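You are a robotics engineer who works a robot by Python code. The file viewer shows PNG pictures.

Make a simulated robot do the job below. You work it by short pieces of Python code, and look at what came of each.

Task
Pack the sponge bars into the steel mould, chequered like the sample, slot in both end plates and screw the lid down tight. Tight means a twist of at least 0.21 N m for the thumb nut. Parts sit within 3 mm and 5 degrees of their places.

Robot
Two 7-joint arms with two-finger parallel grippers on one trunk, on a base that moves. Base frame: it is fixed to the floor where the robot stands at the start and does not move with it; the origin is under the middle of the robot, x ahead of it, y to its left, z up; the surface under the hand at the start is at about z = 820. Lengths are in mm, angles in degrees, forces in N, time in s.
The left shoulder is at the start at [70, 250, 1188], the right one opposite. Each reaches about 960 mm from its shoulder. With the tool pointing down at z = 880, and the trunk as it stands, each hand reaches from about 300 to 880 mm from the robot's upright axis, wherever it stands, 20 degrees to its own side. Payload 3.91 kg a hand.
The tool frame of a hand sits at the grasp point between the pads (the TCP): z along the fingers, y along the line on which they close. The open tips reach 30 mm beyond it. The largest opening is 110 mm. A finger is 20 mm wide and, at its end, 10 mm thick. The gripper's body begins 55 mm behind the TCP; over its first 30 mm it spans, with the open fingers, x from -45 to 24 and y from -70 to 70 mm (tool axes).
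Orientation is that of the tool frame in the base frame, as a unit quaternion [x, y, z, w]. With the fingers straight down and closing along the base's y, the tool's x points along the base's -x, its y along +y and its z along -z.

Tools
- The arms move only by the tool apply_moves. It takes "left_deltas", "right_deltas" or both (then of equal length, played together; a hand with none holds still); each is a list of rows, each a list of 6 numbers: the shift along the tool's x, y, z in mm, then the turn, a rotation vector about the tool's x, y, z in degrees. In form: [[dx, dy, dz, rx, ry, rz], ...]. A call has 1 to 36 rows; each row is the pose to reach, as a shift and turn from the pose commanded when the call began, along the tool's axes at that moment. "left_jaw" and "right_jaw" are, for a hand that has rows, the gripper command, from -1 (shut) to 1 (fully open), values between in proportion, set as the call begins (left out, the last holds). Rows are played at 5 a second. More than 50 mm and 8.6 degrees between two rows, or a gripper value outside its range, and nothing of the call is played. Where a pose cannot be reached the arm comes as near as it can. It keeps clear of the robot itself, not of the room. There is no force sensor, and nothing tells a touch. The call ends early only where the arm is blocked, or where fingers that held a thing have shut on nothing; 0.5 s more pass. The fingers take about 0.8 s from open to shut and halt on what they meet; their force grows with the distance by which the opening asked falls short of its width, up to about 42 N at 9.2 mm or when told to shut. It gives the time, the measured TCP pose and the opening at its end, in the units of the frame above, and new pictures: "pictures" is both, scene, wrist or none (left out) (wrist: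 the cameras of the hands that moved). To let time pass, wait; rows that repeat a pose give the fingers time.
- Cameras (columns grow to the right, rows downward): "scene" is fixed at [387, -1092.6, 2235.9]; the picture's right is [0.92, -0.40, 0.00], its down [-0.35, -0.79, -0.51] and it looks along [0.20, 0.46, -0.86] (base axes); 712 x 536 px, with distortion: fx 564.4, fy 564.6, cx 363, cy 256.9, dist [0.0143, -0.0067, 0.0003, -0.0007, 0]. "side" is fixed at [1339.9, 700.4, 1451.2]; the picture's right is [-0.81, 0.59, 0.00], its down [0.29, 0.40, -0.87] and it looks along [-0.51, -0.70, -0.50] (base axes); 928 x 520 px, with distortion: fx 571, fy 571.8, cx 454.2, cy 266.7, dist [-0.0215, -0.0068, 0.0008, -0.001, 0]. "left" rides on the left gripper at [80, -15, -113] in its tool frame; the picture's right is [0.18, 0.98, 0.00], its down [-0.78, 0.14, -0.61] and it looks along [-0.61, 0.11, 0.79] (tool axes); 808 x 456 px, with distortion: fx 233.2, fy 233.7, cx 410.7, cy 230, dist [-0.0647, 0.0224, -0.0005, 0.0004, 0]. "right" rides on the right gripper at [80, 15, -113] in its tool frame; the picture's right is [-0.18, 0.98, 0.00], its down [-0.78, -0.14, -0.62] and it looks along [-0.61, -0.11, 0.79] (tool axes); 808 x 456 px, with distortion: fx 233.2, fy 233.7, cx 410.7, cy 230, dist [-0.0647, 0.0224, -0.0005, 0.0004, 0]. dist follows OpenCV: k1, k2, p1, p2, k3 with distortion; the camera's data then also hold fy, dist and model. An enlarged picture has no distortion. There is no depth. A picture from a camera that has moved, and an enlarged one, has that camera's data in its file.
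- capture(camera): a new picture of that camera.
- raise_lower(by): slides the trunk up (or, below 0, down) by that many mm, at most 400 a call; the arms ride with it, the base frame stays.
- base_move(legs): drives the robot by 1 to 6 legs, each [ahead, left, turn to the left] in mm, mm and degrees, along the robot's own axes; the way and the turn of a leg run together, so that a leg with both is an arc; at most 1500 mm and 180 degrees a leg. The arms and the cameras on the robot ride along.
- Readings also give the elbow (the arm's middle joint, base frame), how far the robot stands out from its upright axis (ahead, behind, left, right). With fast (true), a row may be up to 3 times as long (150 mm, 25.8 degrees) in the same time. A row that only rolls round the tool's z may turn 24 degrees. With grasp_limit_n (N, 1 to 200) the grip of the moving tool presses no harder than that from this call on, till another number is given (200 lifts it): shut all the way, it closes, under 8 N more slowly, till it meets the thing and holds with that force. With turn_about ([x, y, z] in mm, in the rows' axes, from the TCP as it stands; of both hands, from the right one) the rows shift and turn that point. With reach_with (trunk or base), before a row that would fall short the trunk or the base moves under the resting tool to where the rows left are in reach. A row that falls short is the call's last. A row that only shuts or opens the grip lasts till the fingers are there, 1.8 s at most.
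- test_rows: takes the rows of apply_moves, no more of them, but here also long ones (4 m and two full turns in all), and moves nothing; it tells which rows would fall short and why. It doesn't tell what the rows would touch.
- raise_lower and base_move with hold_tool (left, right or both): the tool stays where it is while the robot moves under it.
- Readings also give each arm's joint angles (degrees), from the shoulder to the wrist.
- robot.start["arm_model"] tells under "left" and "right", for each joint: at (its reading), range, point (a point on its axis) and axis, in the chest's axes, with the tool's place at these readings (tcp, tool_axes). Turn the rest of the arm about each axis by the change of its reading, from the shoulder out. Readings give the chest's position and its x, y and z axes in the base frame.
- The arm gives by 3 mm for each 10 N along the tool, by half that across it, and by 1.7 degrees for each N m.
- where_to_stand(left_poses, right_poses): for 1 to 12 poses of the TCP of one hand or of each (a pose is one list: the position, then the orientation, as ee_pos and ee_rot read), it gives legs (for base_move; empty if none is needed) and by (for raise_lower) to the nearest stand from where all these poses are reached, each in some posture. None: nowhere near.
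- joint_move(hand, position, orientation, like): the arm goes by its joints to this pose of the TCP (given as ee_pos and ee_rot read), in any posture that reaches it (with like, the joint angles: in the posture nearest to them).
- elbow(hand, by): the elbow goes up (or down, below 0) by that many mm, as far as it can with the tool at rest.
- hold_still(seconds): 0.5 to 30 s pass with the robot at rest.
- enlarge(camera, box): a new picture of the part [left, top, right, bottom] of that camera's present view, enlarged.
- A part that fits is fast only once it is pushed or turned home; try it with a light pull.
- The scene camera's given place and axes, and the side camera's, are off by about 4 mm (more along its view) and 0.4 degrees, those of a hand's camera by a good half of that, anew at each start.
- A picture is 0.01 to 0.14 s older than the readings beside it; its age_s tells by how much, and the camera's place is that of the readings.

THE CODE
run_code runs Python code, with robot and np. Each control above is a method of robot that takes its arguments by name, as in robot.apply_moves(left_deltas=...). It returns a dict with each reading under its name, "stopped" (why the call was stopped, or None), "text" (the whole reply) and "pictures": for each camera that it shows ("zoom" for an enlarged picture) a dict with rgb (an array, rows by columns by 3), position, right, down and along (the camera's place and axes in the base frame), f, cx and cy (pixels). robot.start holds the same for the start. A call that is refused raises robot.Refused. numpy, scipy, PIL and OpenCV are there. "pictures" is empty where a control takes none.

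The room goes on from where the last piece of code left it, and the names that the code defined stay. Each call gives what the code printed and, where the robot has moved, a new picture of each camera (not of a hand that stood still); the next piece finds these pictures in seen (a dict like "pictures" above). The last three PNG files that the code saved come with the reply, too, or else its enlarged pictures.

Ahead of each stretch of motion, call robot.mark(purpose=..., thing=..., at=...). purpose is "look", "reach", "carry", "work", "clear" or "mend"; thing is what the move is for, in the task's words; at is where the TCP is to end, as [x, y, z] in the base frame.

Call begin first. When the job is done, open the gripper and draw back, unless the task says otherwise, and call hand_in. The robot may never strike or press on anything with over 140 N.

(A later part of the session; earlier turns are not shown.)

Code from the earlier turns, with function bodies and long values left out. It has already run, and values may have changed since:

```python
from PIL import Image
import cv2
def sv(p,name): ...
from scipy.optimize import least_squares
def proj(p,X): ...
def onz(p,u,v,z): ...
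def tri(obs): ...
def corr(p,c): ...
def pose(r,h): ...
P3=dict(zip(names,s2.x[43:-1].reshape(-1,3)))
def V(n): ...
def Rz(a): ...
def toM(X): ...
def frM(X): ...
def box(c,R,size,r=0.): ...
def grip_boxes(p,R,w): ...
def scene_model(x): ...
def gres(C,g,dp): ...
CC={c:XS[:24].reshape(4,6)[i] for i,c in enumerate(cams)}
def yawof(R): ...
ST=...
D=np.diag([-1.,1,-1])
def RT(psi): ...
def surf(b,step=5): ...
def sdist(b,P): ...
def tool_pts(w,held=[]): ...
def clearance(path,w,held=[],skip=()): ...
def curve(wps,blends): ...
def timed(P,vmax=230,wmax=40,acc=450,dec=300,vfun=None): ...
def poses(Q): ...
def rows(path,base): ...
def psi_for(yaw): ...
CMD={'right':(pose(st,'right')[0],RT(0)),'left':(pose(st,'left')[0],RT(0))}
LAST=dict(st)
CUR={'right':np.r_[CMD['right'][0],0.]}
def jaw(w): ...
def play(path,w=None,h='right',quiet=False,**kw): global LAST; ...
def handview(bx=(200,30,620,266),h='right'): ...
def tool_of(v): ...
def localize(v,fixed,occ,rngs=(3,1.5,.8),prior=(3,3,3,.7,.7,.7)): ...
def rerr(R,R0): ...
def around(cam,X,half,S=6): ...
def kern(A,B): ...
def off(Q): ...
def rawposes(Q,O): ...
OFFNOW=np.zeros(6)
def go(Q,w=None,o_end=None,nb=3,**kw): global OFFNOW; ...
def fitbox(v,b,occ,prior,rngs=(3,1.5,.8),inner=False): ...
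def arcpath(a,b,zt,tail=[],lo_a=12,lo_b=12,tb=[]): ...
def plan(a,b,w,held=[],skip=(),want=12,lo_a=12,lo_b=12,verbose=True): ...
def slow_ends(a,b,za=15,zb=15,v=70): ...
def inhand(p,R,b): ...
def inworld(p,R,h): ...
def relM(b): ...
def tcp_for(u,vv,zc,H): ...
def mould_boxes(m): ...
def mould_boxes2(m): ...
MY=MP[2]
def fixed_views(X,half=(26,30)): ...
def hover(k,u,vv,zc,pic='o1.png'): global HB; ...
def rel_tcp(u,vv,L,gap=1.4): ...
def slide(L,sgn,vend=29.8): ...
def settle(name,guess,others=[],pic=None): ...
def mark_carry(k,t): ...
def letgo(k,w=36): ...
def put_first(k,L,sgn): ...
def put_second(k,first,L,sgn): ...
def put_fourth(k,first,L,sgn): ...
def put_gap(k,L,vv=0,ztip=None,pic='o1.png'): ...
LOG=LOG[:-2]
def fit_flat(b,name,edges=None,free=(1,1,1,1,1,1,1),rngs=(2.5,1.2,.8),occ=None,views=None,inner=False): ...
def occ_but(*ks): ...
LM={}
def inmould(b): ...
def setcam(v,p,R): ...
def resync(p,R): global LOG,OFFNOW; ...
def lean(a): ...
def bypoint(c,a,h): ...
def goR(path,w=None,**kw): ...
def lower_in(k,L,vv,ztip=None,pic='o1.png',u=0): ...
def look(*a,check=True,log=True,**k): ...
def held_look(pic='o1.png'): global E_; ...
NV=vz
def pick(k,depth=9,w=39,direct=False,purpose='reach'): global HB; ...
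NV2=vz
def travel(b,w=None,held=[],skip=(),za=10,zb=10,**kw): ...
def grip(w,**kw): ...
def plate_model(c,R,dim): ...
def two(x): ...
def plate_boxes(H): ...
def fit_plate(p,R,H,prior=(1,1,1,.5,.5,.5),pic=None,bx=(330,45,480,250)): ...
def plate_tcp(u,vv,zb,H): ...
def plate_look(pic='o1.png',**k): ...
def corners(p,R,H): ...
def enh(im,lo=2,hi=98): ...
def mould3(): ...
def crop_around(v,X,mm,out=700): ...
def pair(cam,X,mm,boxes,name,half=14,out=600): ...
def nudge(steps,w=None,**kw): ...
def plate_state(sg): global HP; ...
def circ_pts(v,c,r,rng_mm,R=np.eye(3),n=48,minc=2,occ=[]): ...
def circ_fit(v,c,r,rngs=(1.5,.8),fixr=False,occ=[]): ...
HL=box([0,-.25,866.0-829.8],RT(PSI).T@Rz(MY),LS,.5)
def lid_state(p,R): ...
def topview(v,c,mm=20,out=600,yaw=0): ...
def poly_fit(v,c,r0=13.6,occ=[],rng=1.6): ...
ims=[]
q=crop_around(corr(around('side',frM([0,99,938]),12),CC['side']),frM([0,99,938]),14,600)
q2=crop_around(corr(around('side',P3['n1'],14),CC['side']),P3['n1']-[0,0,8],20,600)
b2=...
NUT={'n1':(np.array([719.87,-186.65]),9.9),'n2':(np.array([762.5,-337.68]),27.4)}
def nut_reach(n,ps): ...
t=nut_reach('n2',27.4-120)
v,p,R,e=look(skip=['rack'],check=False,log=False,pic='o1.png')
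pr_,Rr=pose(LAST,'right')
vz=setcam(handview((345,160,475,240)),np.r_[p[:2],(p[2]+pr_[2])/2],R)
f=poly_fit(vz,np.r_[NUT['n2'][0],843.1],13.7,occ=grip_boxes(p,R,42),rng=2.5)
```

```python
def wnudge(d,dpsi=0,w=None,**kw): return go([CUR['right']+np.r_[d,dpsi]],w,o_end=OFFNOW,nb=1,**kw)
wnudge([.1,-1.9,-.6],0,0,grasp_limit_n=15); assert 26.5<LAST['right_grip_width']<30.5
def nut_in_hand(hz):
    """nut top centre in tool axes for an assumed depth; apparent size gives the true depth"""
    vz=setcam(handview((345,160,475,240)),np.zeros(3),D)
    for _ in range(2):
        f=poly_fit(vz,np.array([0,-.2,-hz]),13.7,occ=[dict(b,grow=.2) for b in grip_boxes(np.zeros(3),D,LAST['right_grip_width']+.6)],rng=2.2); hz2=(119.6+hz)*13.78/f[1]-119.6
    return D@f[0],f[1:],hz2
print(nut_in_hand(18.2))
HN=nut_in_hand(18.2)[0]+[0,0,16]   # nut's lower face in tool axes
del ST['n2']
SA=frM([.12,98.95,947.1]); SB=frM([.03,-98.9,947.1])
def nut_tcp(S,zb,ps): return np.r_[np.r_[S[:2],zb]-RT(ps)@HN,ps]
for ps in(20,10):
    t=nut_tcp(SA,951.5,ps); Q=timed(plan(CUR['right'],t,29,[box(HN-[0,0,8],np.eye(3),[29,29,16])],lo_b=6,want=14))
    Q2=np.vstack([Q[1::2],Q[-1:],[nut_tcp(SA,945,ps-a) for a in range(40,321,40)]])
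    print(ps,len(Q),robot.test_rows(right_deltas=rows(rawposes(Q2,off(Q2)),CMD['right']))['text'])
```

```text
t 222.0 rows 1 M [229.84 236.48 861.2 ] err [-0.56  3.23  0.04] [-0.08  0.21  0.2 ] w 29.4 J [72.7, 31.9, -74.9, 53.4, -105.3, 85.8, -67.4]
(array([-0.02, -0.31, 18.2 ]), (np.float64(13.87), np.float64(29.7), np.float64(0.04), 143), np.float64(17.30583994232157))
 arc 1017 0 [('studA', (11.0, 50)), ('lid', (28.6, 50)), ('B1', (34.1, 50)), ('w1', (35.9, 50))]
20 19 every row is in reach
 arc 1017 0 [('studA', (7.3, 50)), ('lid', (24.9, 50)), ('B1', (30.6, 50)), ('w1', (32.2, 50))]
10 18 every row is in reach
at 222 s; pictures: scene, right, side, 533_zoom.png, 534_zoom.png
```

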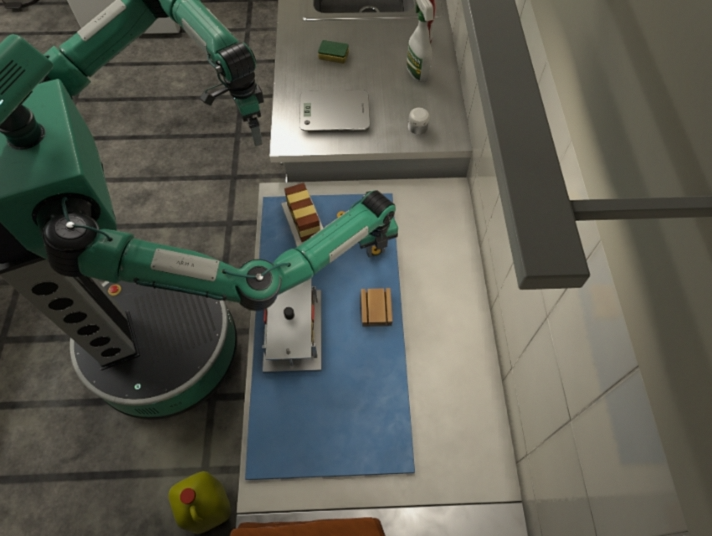

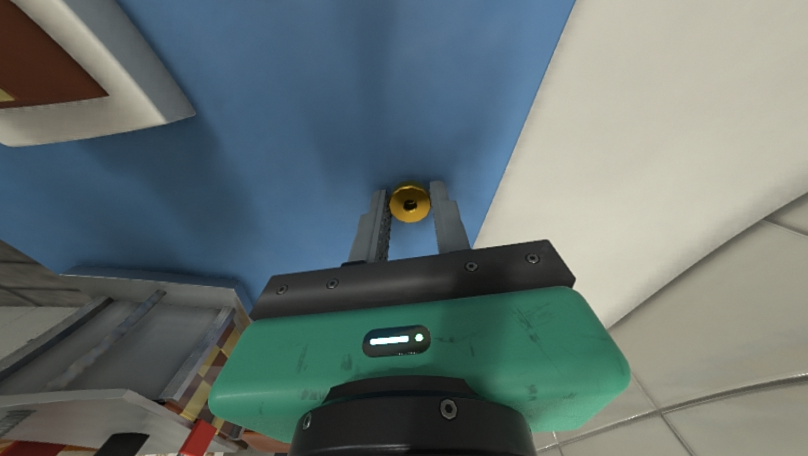

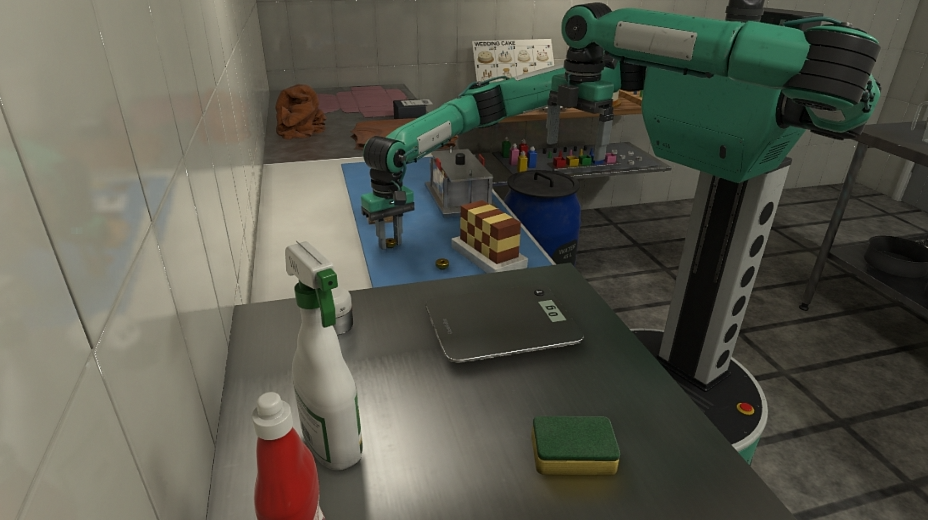

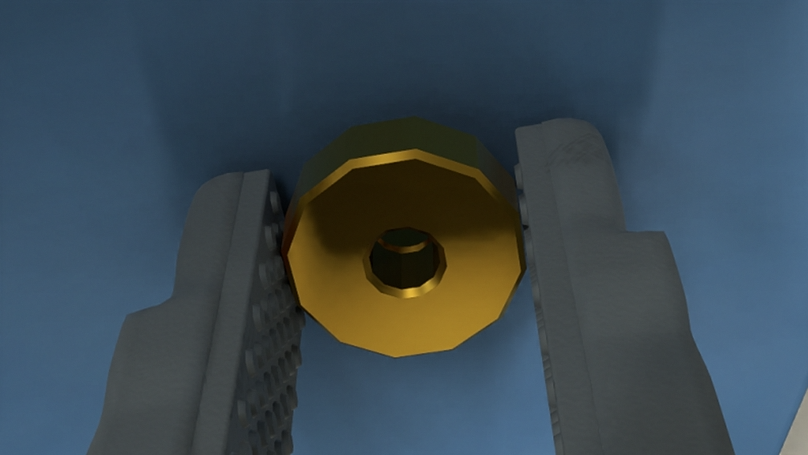

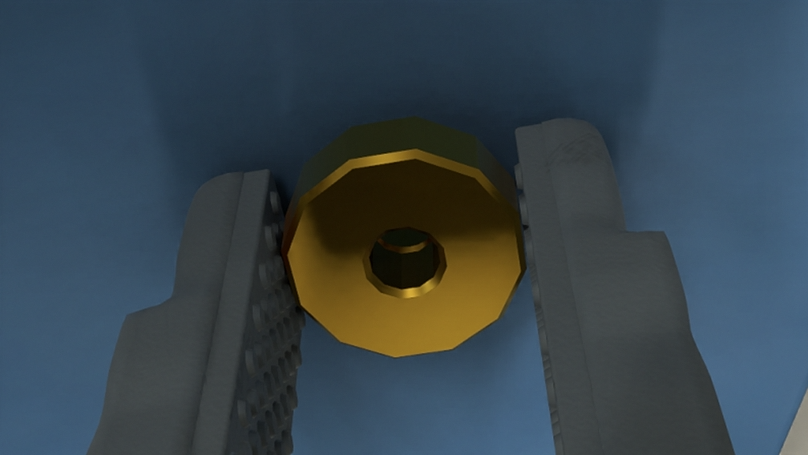

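```python
HN=np.array([.25,-.28,33.8]); NB=box(HN-[0,0,8],np.eye(3),[29,29,16])
t=nut_tcp(SA,951.5,20); robot.mark(purpose='carry',thing='thumb nut',at=nut_tcp(SA,945,20)[:3].round(1).tolist())
travel(t,held=[NB],lo_b=6,want=14,zb=4)
def nut_state(S,pics=True):
    v,p,R,e=look([NB],skip=['rack'],check=False,log=False); nb=p+R@HN; print(' nut bottom by hand cam',toM(nb)-toM(S),'z',round(nb[2],2),rerr(R,RT(CUR['right'][3])))
    ims=[]
    def ring(im,q,c,r,col=(0,255,0)):
        a=np.linspace(0,2*np.pi,36,endpoint=False)
        for u in proj(q,c+r*np.c_[np.cos(a),np.sin(a),0*a]): cv2.circle(im,(int(round(u[0])),int(round(u[1]))),1,col,-1)
    qs=[]
    for cam in('side','scene','right'):
        X=np.r_[S[:2],946]; q=crop_around(corr(around(cam,X,14),CC[cam]) if cam!='right' else setcam(handview((345,155,475,245)),p,R),X if cam!='right' else nb+[0,0,8],24,600); qs.append(q)
        im=enh(q['rgb'],1,99.5).copy(); ring(im,q,nb+[0,0,16],14.2); ring(im,q,S,4,(255,0,255)); ims.append(im)
    if pics: Image.fromarray(np.hstack(ims)).save('o1.png')
    return p,R,qs
p,R,qs=nut_state(SA)
```

```text
arc 1016 0 [('studA', (10.3, 50)), ('lid', (27.9, 50)), ('B1', (33.3, 50)), ('w1', (35.1, 50))]
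t 224.5 rows 22 M [ 173.8   200.01 1004.4 ] err [199.45  32.04  18.64] [ -0.04   0.46 -84.57] w 11.5 J [80.8, 44.6, -72.7, 76.7, -98.8, 98.7, -85.1]
time: 224.5
left_ee_pos: [543.6, -4.2, 1137.7]
left_ee_rot: [-0.002, 1.0, 0.001, -0.001]
left_grip_width: 110.2
left_joint angles: [108.4, 17.8, -91.6, 94.9, -72.4, 92.6, -102.7]
left_elbow: [435.8, 352.1, 1309.7]
right_ee_pos: [695.5, -350.3, 1004.4]
right_ee_rot: [0.534, 0.846, 0.002, -0.003]
right_grip_width: 11.5
right_joint angles: [80.8, 44.6, -72.7, 76.7, -98.8, 98.7, -85.1]
right_elbow: [365.9, -517.3, 1143.4]
right joints allow a turn about the tool's z of: [260.0, -80.0]
trunk travel left (down, up): [-621.0, 319.0]
robot x, y, heading: [-0.5, -1.9, 0.0]
stands out: [757.0, 290.0, 416.0, 598.0]
chest position: [4.9, -1.6, 1186.3]
chest axes: [[1.0, 0.0, -0.0047], [0.0, 1.0, 0.001], [0.0047, -0.001, 1.0]]
stopped in row 10 (right hand): the held thing left the tool; the commanded pose is now the measured one
Traceback (most recent call last):
  File "code67", line 4, in <module>
    travel(t,held=[NB],lo_b=6,want=14,zb=4)
    ~~~~~~^^^^^^^^^^^^^^^^^^^^^^^^^^^^^^^^^
  File "code43", line 7, in travel
    return go(Q,w)
  File "code16", line 18, in go
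    try: return play(path,w,**kw)
                ~~~~^^^^^^^^^^^^^
  File "code14", line 11, in play
    if r['stopped']: print(r['text']); raise RuntimeError(r['stopped'])
                                       ^^^^^^^^^^^^^^^^^^^^^^^^^^^^^^^^
RuntimeError: stopped in row 10 (right hand): the held thing left the tool; the commanded pose is now the measured one
at 225 s; pictures: scene, right, side
```

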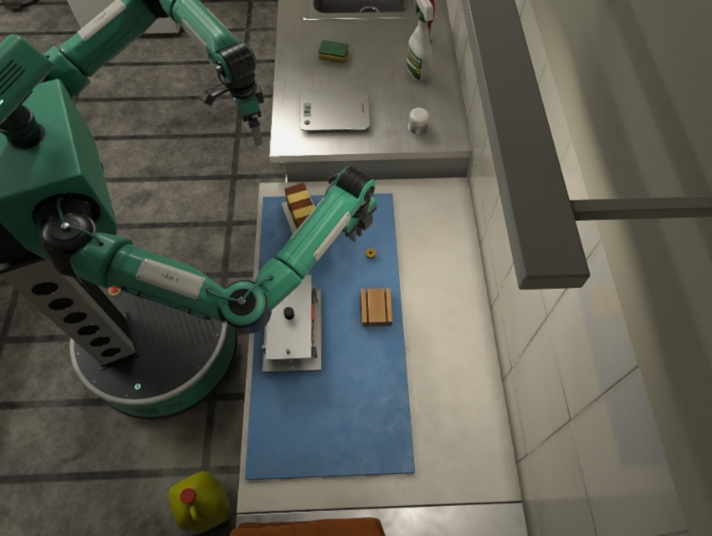

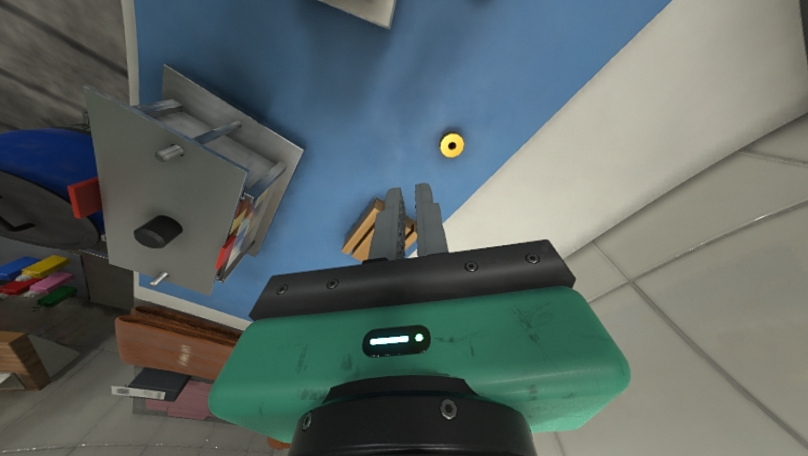

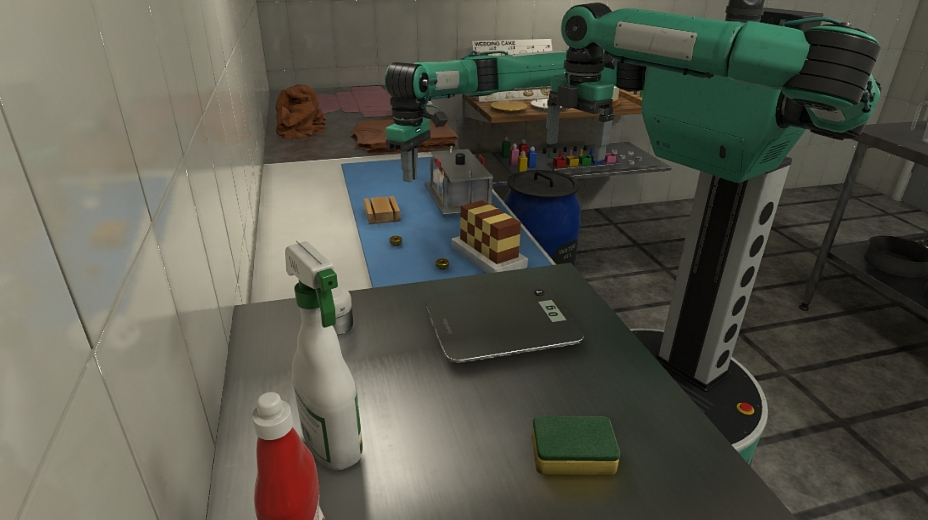

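```python
CUR['right'][3]=-64.5
resync(*pose(LAST,'right'))
v,p,R,e=look(skip=['rack'],log=False,check=False)
Rr=pose(LAST,'right')[1]; resync((p+pose(LAST,'right')[0])/2,Rr); LOG[0]=(LOG[0][0],np.r_[p-CMD['right'][0],0,0,0],.8); print(CUR['right'])
vr=setcam(robot.capture(camera='right')['pictures']['right'],p,R); c=onz(vr,452,145.5,843.1)
vz=setcam(handview((410,120,495,170)),p,R); f=poly_fit(vz,c,13.7,rng=2.2); print(f)
vs=fixed_views(c,(16,16)); print(poly_fit(vs[0],f[0],13.7),poly_fit(vs[1],f[0],13.7))
sv(vz,'o1.png'); sv(vs[1],'o2.png')
```

```text
look n 433 res 0.16 sd 0.11 miss [ 0.59 -0.43  0.37  0.26  0.14  0.14] vs readings [ 1.07 -0.29  0.15] [-0.12 -0.03  0.14]
[ 695.8  -350.52 1004.58  -64.52]
(array([ 746.42, -340.76,  843.1 ]), np.float64(13.74), np.float64(12.1), np.float64(0.03), 144)
(array([ 745.37, -340.6 ,  843.1 ]), np.float64(13.76), np.float64(12.0), np.float64(0.06), 143) (array([ 745.19, -340.72,  843.1 ]), np.float64(13.7), np.float64(11.8), np.float64(0.07), 137)
at 225 s; pictures: o1.png, o2.png
```

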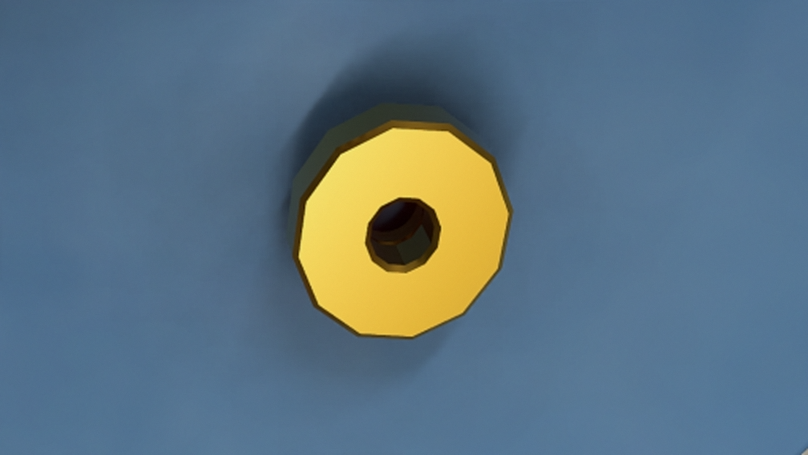

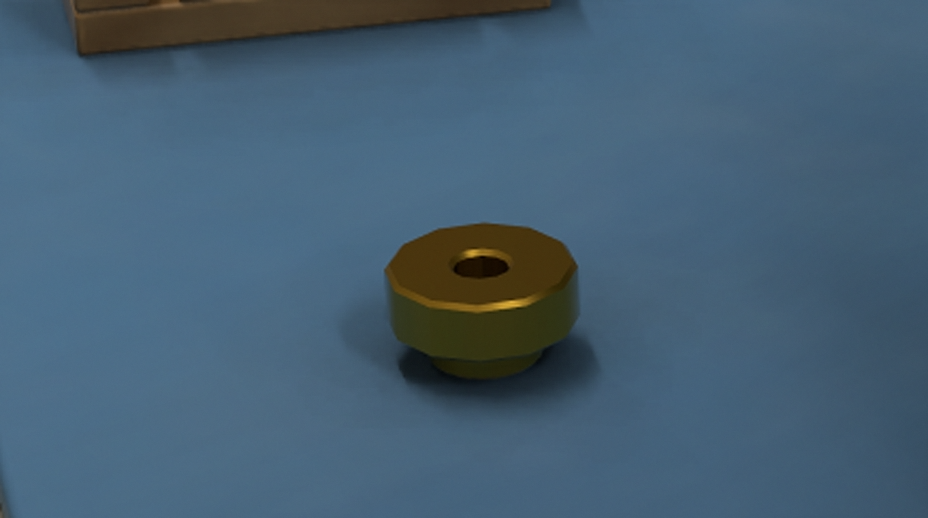

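```python
NUT['n2']=(np.array([745.4,-340.65]),12.0)
t=np.r_[NUT['n2'][0],860.6,12.0-60]; robot.mark(purpose='mend',thing='thumb nut',at=t[:3].round(1).tolist())
a=CUR['right']; go(timed(curve([a,t+[0,0,85,0],t],[(60,55)]),vfun=slow_ends(a,t,0,10)),42,grasp_limit_n=200)
def nut_grip(n):
    global HN,NB
    t=CUR['right']; v,p,R,e=look(skip=['rack'],check=False,log=True); print(p-t[:3],rerr(R,RT(t[3])))
    z=(p[2]+pose(LAST,'right')[0][2])/2; c,f,hz=nut_in_hand(z-843.1); print(c,f,hz)
    c,f,_=nut_in_hand((hz+z-843.1)/2); d=R@(c-[0,-.28,17.6]); print('centre by',d); assert np.abs(d).max()<4
    wnudge(d,0,0,grasp_limit_n=200); assert 26<LAST['right_grip_width']<30.5
    c,f,hz=nut_in_hand(17.6); print(c,f,hz); c,f,_=nut_in_hand((hz+17.6)/2); print(c)
    HN=c+[0,0,16]; NB=box(HN-[0,0,8],np.eye(3),[29,29,16])
nut_grip('n2')
def nut_state(S,pics=True):
    v,p,R,e=look([NB],skip=['rack'],check=False,log=False); nb=p+R@HN; print(' nut bottom by hand cam',toM(nb)-toM(S),'z',round(nb[2],2),rerr(R,RT(CUR['right'][3])))
    ims=[];qs=[]
    def ring(im,q,c,r,col=(0,255,0)):
        a=np.linspace(0,2*np.pi,36,endpoint=False)
        for u in proj(q,c+r*np.c_[np.cos(a),np.sin(a),0*a]): cv2.circle(im,(int(round(u[0])),int(round(u[1]))),1,col,-1)
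    for cam in('side','scene','right'):
        X=np.r_[S[:2],948]; q=crop_around(corr(around(cam,X,14),CC[cam]) if cam!='right' else setcam(handview((345,155,475,245)),p,R),X if cam!='right' else nb+[0,0,8],24,600); qs.append(q)
        im=enh(q['rgb'],1,99.5).copy(); ring(im,q,nb+[0,0,16],14.2); ring(im,q,S,4,(255,0,255)); ims.append(im)
    if pics: Image.fromarray(np.hstack(ims)).save('o1.png')
    return p,R,qs
t=nut_tcp(SA,951.5,20); robot.mark(purpose='carry',thing='thumb nut',at=nut_tcp(SA,945,20)[:3].round(1).tolist())
travel(t,held=[NB],lo_b=6,want=14,zb=4)
p,R,qs=nut_state(SA)
```

```text
t 226.6 rows 7 M [215.51 227.29 859.7 ] err [-0.85  0.27 -0.74] [-0.15 -0.06 -0.16] w 42.2 J [72.6, 35.3, -77.2, 59.4, -103.7, 84.8, -108.8]
 look n 87 res 0.06 sd 0.38 miss [-1.16  0.94 -1.28 -0.22 -0.62  0.14] vs readings [-0.14  0.37 -0.22] [-0.07 -0.56  0.3 ]
[-1.16  0.94 -1.28] [-0.22 -0.62  0.14]
[-1.03  0.3  16.41] (np.float64(14.41), np.float64(0.1), np.float64(0.09), 132) 10.463059895140304
centre by [0.03 1.22 4.16]
Traceback (most recent call last):
  File "code69", line 13, in <module>
    nut_grip('n2')
    ~~~~~~~~^^^^^^
  File "code69", line 9, in nut_grip
    c,f,_=nut_in_hand((hz+z-843.1)/2); d=R@(c-[0,-.28,17.6]); print('centre by',d); assert np.abs(d).max()<4
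                                                                                           ^^^^^^^^^^^^^^^^^
AssertionError
at 227 s; pictures: scene, right, side, 547_zoom.png, 548_zoom.png, 549_zoom.png
```

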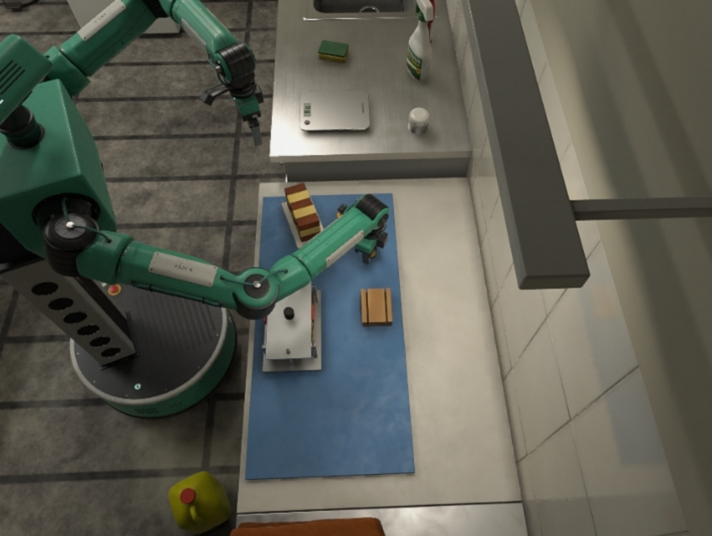

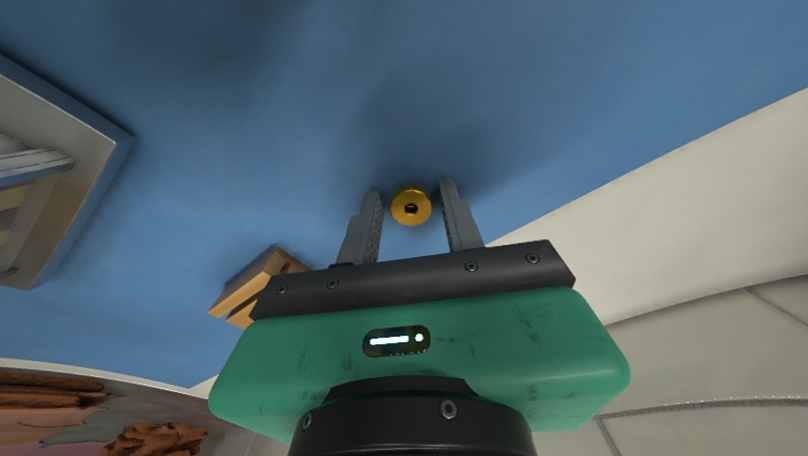

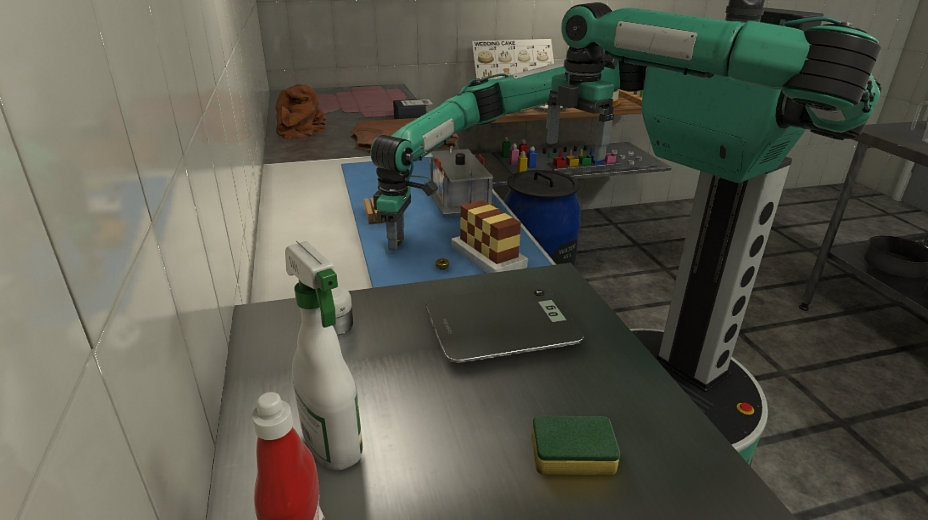

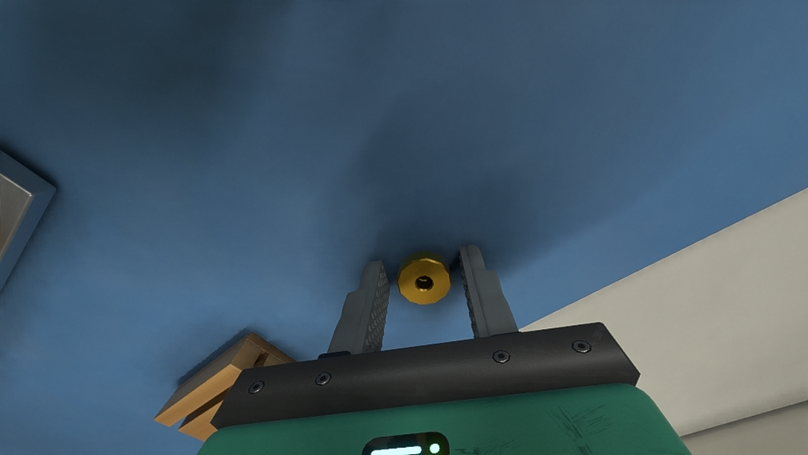

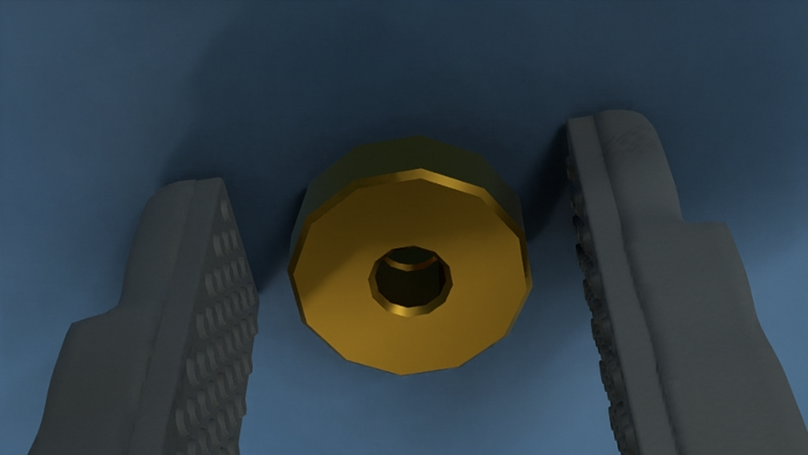

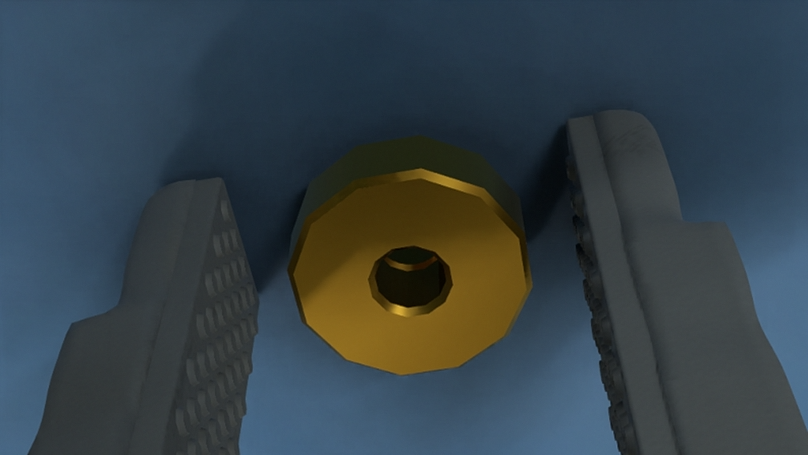

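```python
def poly_score(v,c0,occ=[],span=3.,ap=13.78,a0=None):
    """template search for the nut's top face: inner chamfer edge, outer chamfer edge and the hole's mouth"""
    n=480; mm=20; T=topview(v,np.array(c0,float),mm,n).astype(np.float32); T=cv2.GaussianBlur(T,(0,0),1.2); s=(n-1)/(2*mm)
    gx=cv2.Sobel(T,cv2.CV_32F,1,0); gy=-cv2.Sobel(T,cv2.CV_32F,0,1); d=np.array(c0)-v['position']; par=d[:2]/d[2]*.8
    def sc(x):
        a=np.radians(x[2]+30*np.arange(12)); N=np.c_[np.cos(a),np.sin(a)]; Tn=np.c_[-N[:,1],N[:,0]]; tot=0
        for r,sh,w in((ap,np.zeros(2),1),(14.5,par,.7)):
            P=(N[:,None]*r+Tn[:,None]*np.linspace(-3,3,7)[None,:,None]).reshape(-1,2)+x[:2]+sh; NN=np.repeat(N,7,0)
            u=((P[:,0]+mm)*s).astype(np.float32)[None]; vv=((mm-P[:,1])*s).astype(np.float32)[None]
            g=cv2.remap(gx,u,vv,cv2.INTER_LINEAR)[0]*NN[:,:1]+cv2.remap(gy,u,vv,cv2.INTER_LINEAR)[0]*NN[:,1:]; tot+=w*np.sqrt(np.linalg.norm(g,axis=1)).mean()
        return tot
    G=[(x,y,a) for x in np.arange(-span,span+.01,.3) for y in np.arange(-span,span+.01,.3) for a in(range(0,30,3) if a0 is None else[a0])]
    from scipy.optimize import minimize
    x=np.array(max(G,key=lambda g:sc(np.array(g)))); r=minimize(lambda x:-sc(x),x,method='Nelder-Mead',options=dict(initial_simplex=[x,x+[.15,0,0],x+[0,.15,0],x+[0,0,1.5]],xatol=.01))
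    return np.r_[np.array(c0[:2])+r.x[:2],c0[2]],round(r.x[2]%30,1),round(-r.fun,1)
def nut_in_hand(hz):
    vz=setcam(handview((345,160,475,240)),np.zeros(3),D); c,a,s=poly_score(vz,np.array([0,-.2,-hz])); return D@c,(a+15)%30-15,s
def nut_grip(n):
    global HN,NB
    t=CUR['right']; v,p,R,e=look(skip=['rack'],check=False,log=False)
    z=(p[2]+pose(LAST,'right')[0][2])/2; c,a,s=nut_in_hand(z-843.1); d=R@(c-[0,-.28,17.4]); print(c,a,s,'centre by',d); assert np.abs(d).max()<3.5
    wnudge(d,0,0,grasp_limit_n=200); assert 26<LAST['right_grip_width']<30.5
    v,p,R,e=look(skip=['rack'],check=False,log=False); z=(p[2]+pose(LAST,'right')[0][2]+860.5)/3
    c,a,s=nut_in_hand(z-843.1); print(c,a,s)
    HN=c+[0,0,16]; NB=box(HN-[0,0,8],np.eye(3),[29,29,16])
nut_grip('n2')
def nut_state(S,pics=True):
    v,p,R,e=look([NB],skip=['rack'],check=False,log=False); nb=p+R@HN; print(' nut bottom by hand cam',toM(nb)-toM(S),'z',round(nb[2],2),rerr(R,RT(CUR['right'][3])))
    ims=[];qs=[]
    def ring(im,q,c,r,col=(0,255,0)):
        a=np.linspace(0,2*np.pi,36,endpoint=False)
        for u in proj(q,c+r*np.c_[np.cos(a),np.sin(a),0*a]): cv2.circle(im,(int(round(u[0])),int(round(u[1]))),1,col,-1)
    for cam in('side','scene','right'):
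        X=np.r_[S[:2],948]; q=crop_around(corr(around(cam,X,14),CC[cam]) if cam!='right' else setcam(handview((345,155,475,245)),p,R),X if cam!='right' else nb+[0,0,8],24,600); qs.append(q)
        im=enh(q['rgb'],1,99.5).copy(); ring(im,q,nb+[0,0,16],14.2); ring(im,q,S,4,(255,0,255)); ims.append(im)
    if pics: Image.fromarray(np.hstack(ims)).save('o1.png')
    return p,R,qs
t=nut_tcp(SA,951.5,20); robot.mark(purpose='carry',thing='thumb nut',at=nut_tcp(SA,945,20)[:3].round(1).tolist())
travel(t,held=[NB],lo_b=6,want=14,zb=4)
p,R,qs=nut_state(SA)
```

```text
look n 85 res 0.05 sd 0.39 miss [-1.18  0.94 -1.27 -0.23 -0.63  0.15] vs readings [-0.16  0.37 -0.21] [-0.08 -0.57  0.3 ]
[-1.63  0.12 16.41] 0.0 17.8 centre by [ 1.38 -0.94  1.  ]
t 227.8 rows 1 M [216.51 227.47 861.1 ] err [-1.23  1.   -0.35] [ 0.09  0.21 -0.05] w 27.1 J [72.8, 35.1, -77.1, 58.9, -103.4, 85.1, -109.2]
 look n 86 res 0.05 sd 0.39 miss [-1.81  0.57 -1.02 -0.06 -0.49  0.16] vs readings [-0.32 -0.19  0.33] [-0.15 -0.7   0.21]
[-1.2  -0.37 17.63] -5.700000000000003 14.6
 arc 1016 0 [('studA', (7.8, 47)), ('lid', (25.5, 47)), ('B1', (31.0, 47)), ('w1', (32.7, 47))]
t 231.5 rows 17 M [ -1.12 100.29 984.3 ] err [ 0.39  1.94 -1.16] [-0.03  0.13  0.22] w 27.1 J [74.1, 71.0, -72.8, 116.3, -93.6, 94.2, -155.8]
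 look n 458 res 0.18 sd 0.12 miss [-0.6   1.9  -0.93  0.14 -0.07  0.13] vs readings [-0.48  0.39  0.81] [ 0.09 -0.43 -0.04]
 nut bottom by hand cam [-1.25  1.65  3.47] z 950.57 [ 0.14 -0.07  0.13]
at 232 s; pictures: scene, right, side, o1.png
```

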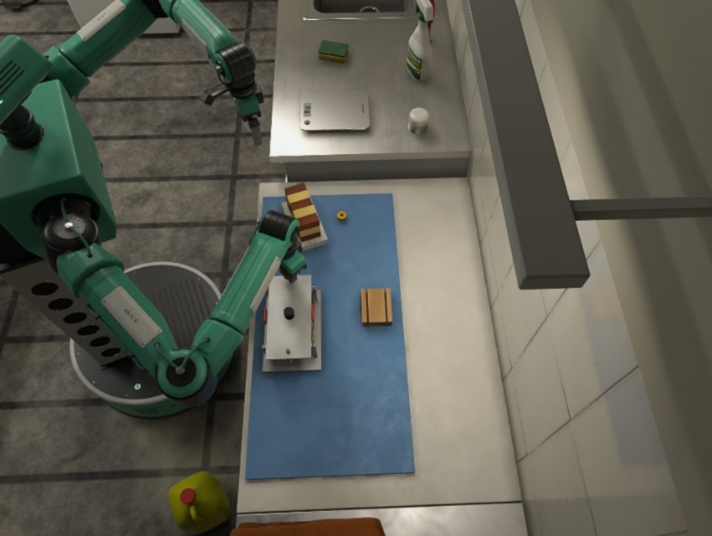

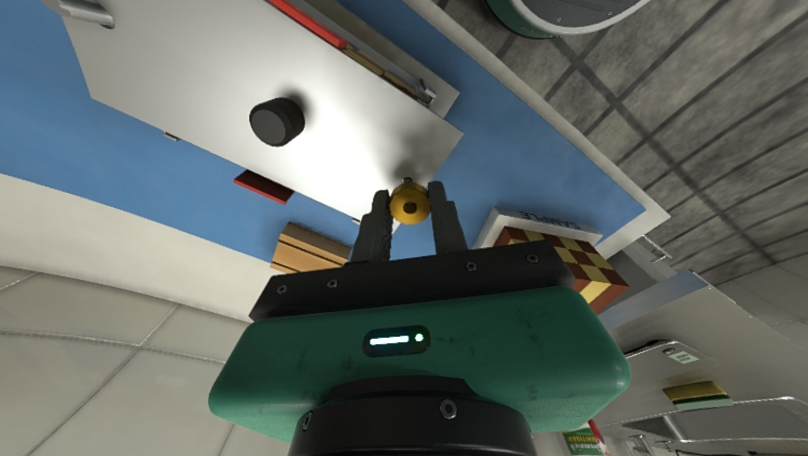

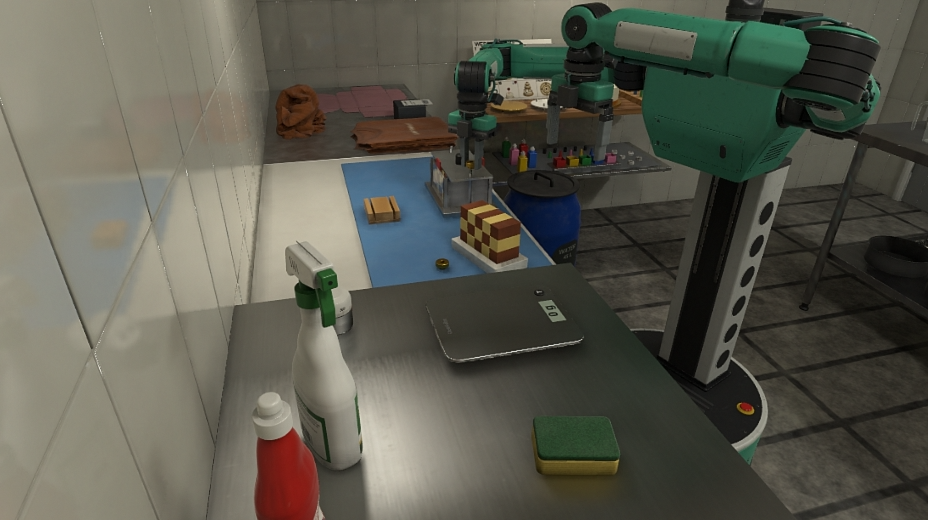

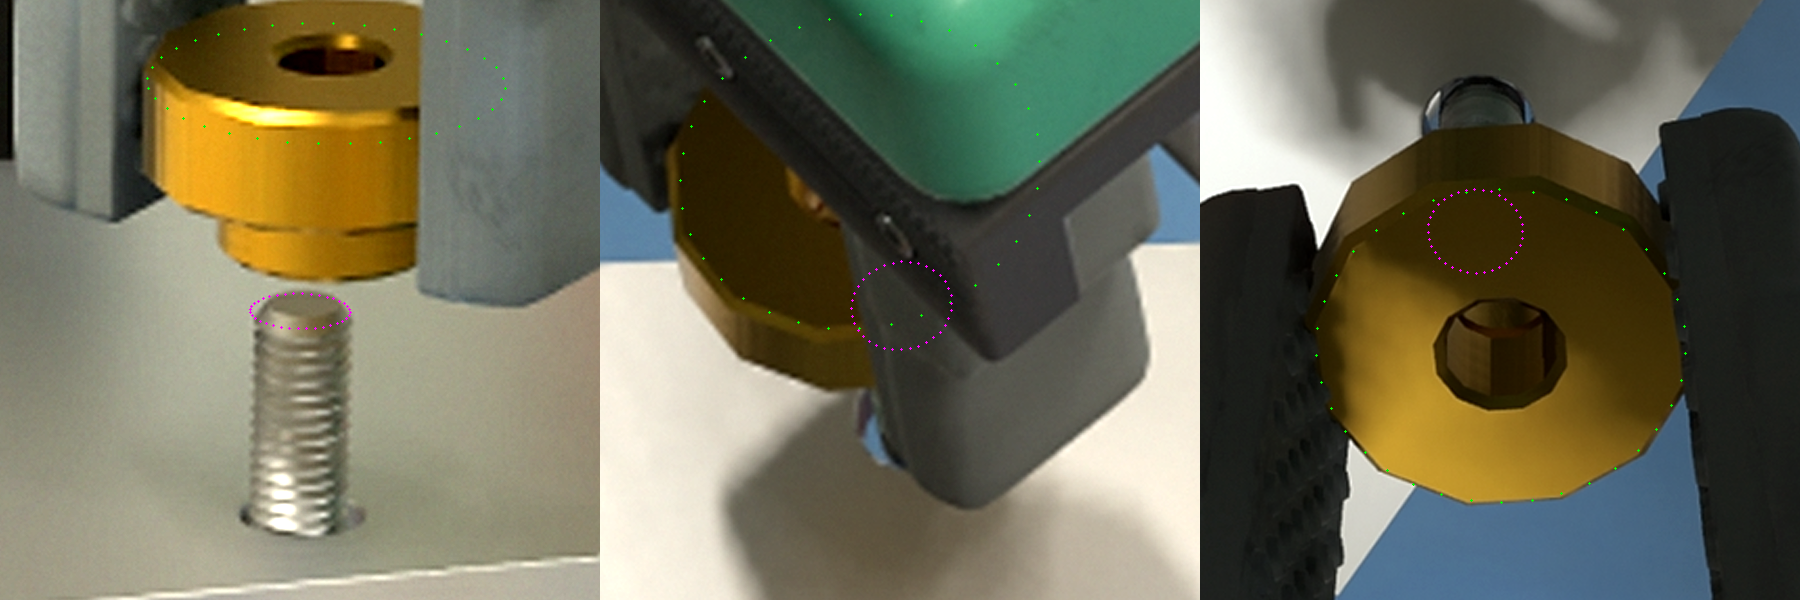

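```python
X,er=tri([(qs[0],332,55),(qs[2],300.5,353.5)]); print(toM(X)-toM(SA),er,R.T@(X-p))
def nut_wire(c,R3):
    a=np.radians(15+30*np.arange(13)); U=np.c_[np.cos(a),np.sin(a),0*a]; L=[]
    for r,z in((14.25,0),(15,-.8),(15,-9.2),(5.1,0),(9,-15.4)): L.append(c+(U*r+[0,0,z])@R3.T)
    return L
def show_nut(qs,c,R3,name='o1.png'):
    ims=[]
    for q in qs:
        im=enh(q['rgb'],1,99.5).copy()
        for L in nut_wire(c,R3):
            for u in proj(q,L): cv2.circle(im,(int(round(u[0])),int(round(u[1]))),2,(0,255,0),-1)
        ims.append(im)
    Image.fromarray(np.hstack(ims)).save(name)
c,a,s=poly_score(qs[2],X,span=1); print(toM(c)-toM(SA),a,s)
qs2=[crop_around(corr(around(cam,X,14),CC[cam]),X-[0,0,10],22,600) for cam in('side','scene')]+[qs[2]]
show_nut(qs2,c,Rz(a))
B={'f%d'%sg:box(p+R@[0,sg*(13.55+5),17],R,[20,10,26],1.5) for sg in(-1,1)}
pair('side',X,34,B,'o2.png',half=16);
```

```text
[-2.12  0.92 21.38] [0.21 0.21] [-0.1  -0.3  15.72]
[-2.22  1.02 21.38] 14.5 13.7
at 232 s; pictures: o1.png, o2.png
```

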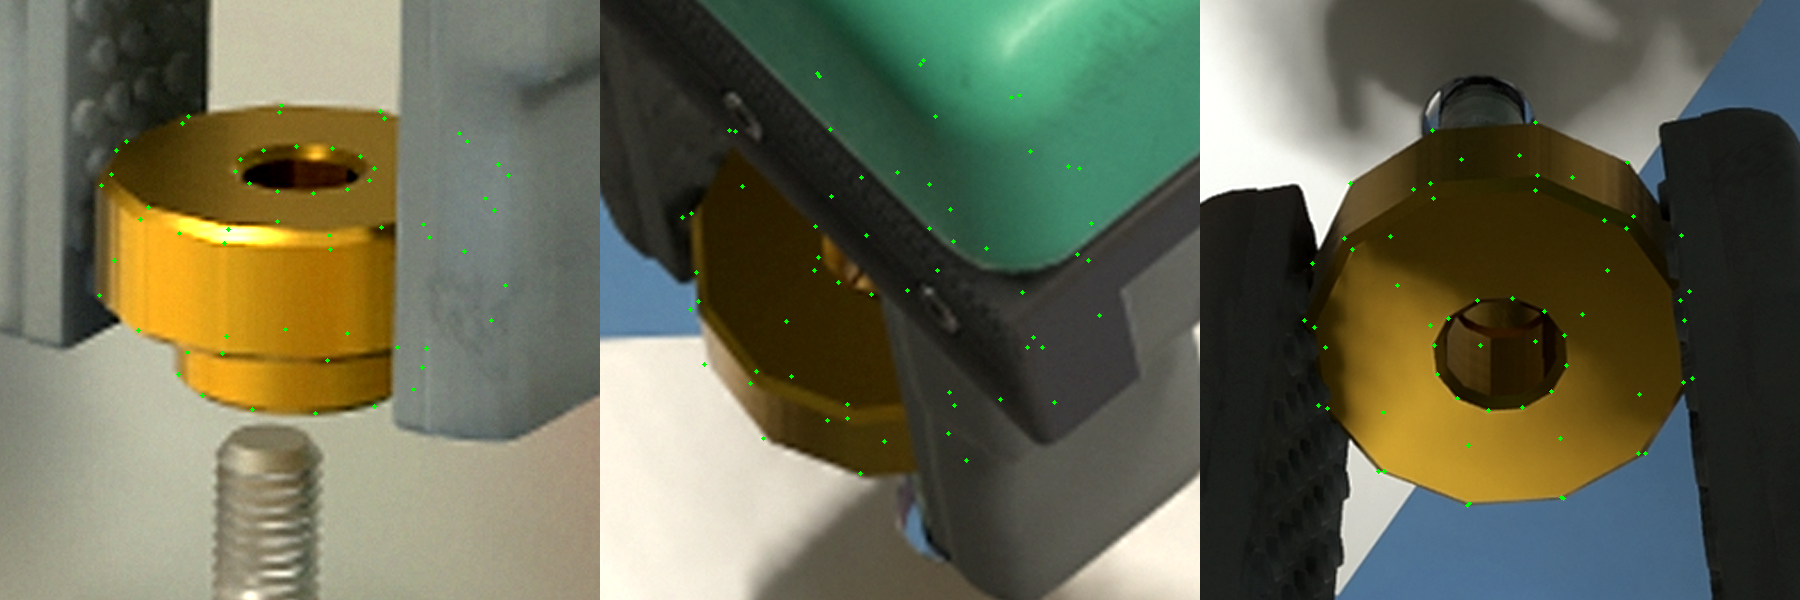

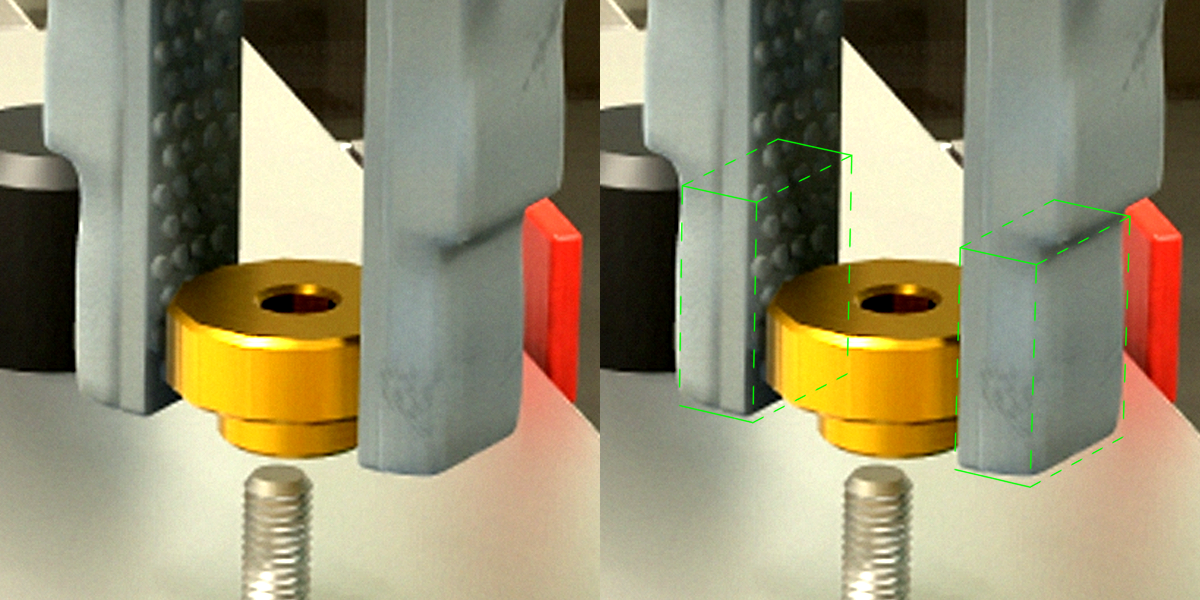

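```python
HN=np.array([-.45,-.3,32.3]); NB=box(HN-[0,0,8],np.eye(3),[29,29,16])
NUTOFF=c-CUR['right'][:3]
def nut_meas(S,guess=None,name='o1.png'):
    """nut top centre from the side camera and the hand camera"""
    v,p,R,e=look([NB],skip=['rack'],check=False,log=False); X=p+R@(HN-[0,0,16])+[0,0,.5] if guess is None else guess
    qh=setcam(handview((345,155,475,245)),p,R); qd=corr(around('side',X,14),CC['side']); qs_=corr(around('scene',X,14),CC['scene'])
    c,a,s=poly_score(qh,X,span=2.4); print(' nut top',toM(c)-toM(S),'z',round(c[2],2),'flats',a,'tcp z',round(p[2],2),'wanted',round(CUR['right'][2],2),'rot',rerr(R,RT(CUR['right'][3])))
    show_nut([crop_around(q,c-[0,0,10],22,600) for q in(qd,qs_,qh)],c,Rz(a),name); return p,R,c,a
nudge([(2.2,-1.1,z,0) for z in(-.7,-2,-3.7,-5.3,-6.8,-8)])
p,R,c,a=nut_meas(SA)
```

```text
t 233.2 rows 6 M [  0.31  98.27 976.4 ] err [-0.65  1.37 -1.06] [-0.03  0.13  0.2 ] w 27.1 J [73.4, 71.1, -73.1, 115.8, -94.2, 93.3, -156.2]
 look n 446 res 0.15 sd 0.11 miss [-0.94  2.07 -0.52  0.17 -0.07  0.03] vs readings [-0.1   0.91 -0.26] [ 0.11 -0.42 -0.12]
 nut top [-0.35 -0.02 13.71] z 960.81 flats 14.6 tcp z 976.61 wanted 977.13 rot [ 0.17 -0.07  0.03]
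at 233 s; pictures: scene, right, side, o1.png
```

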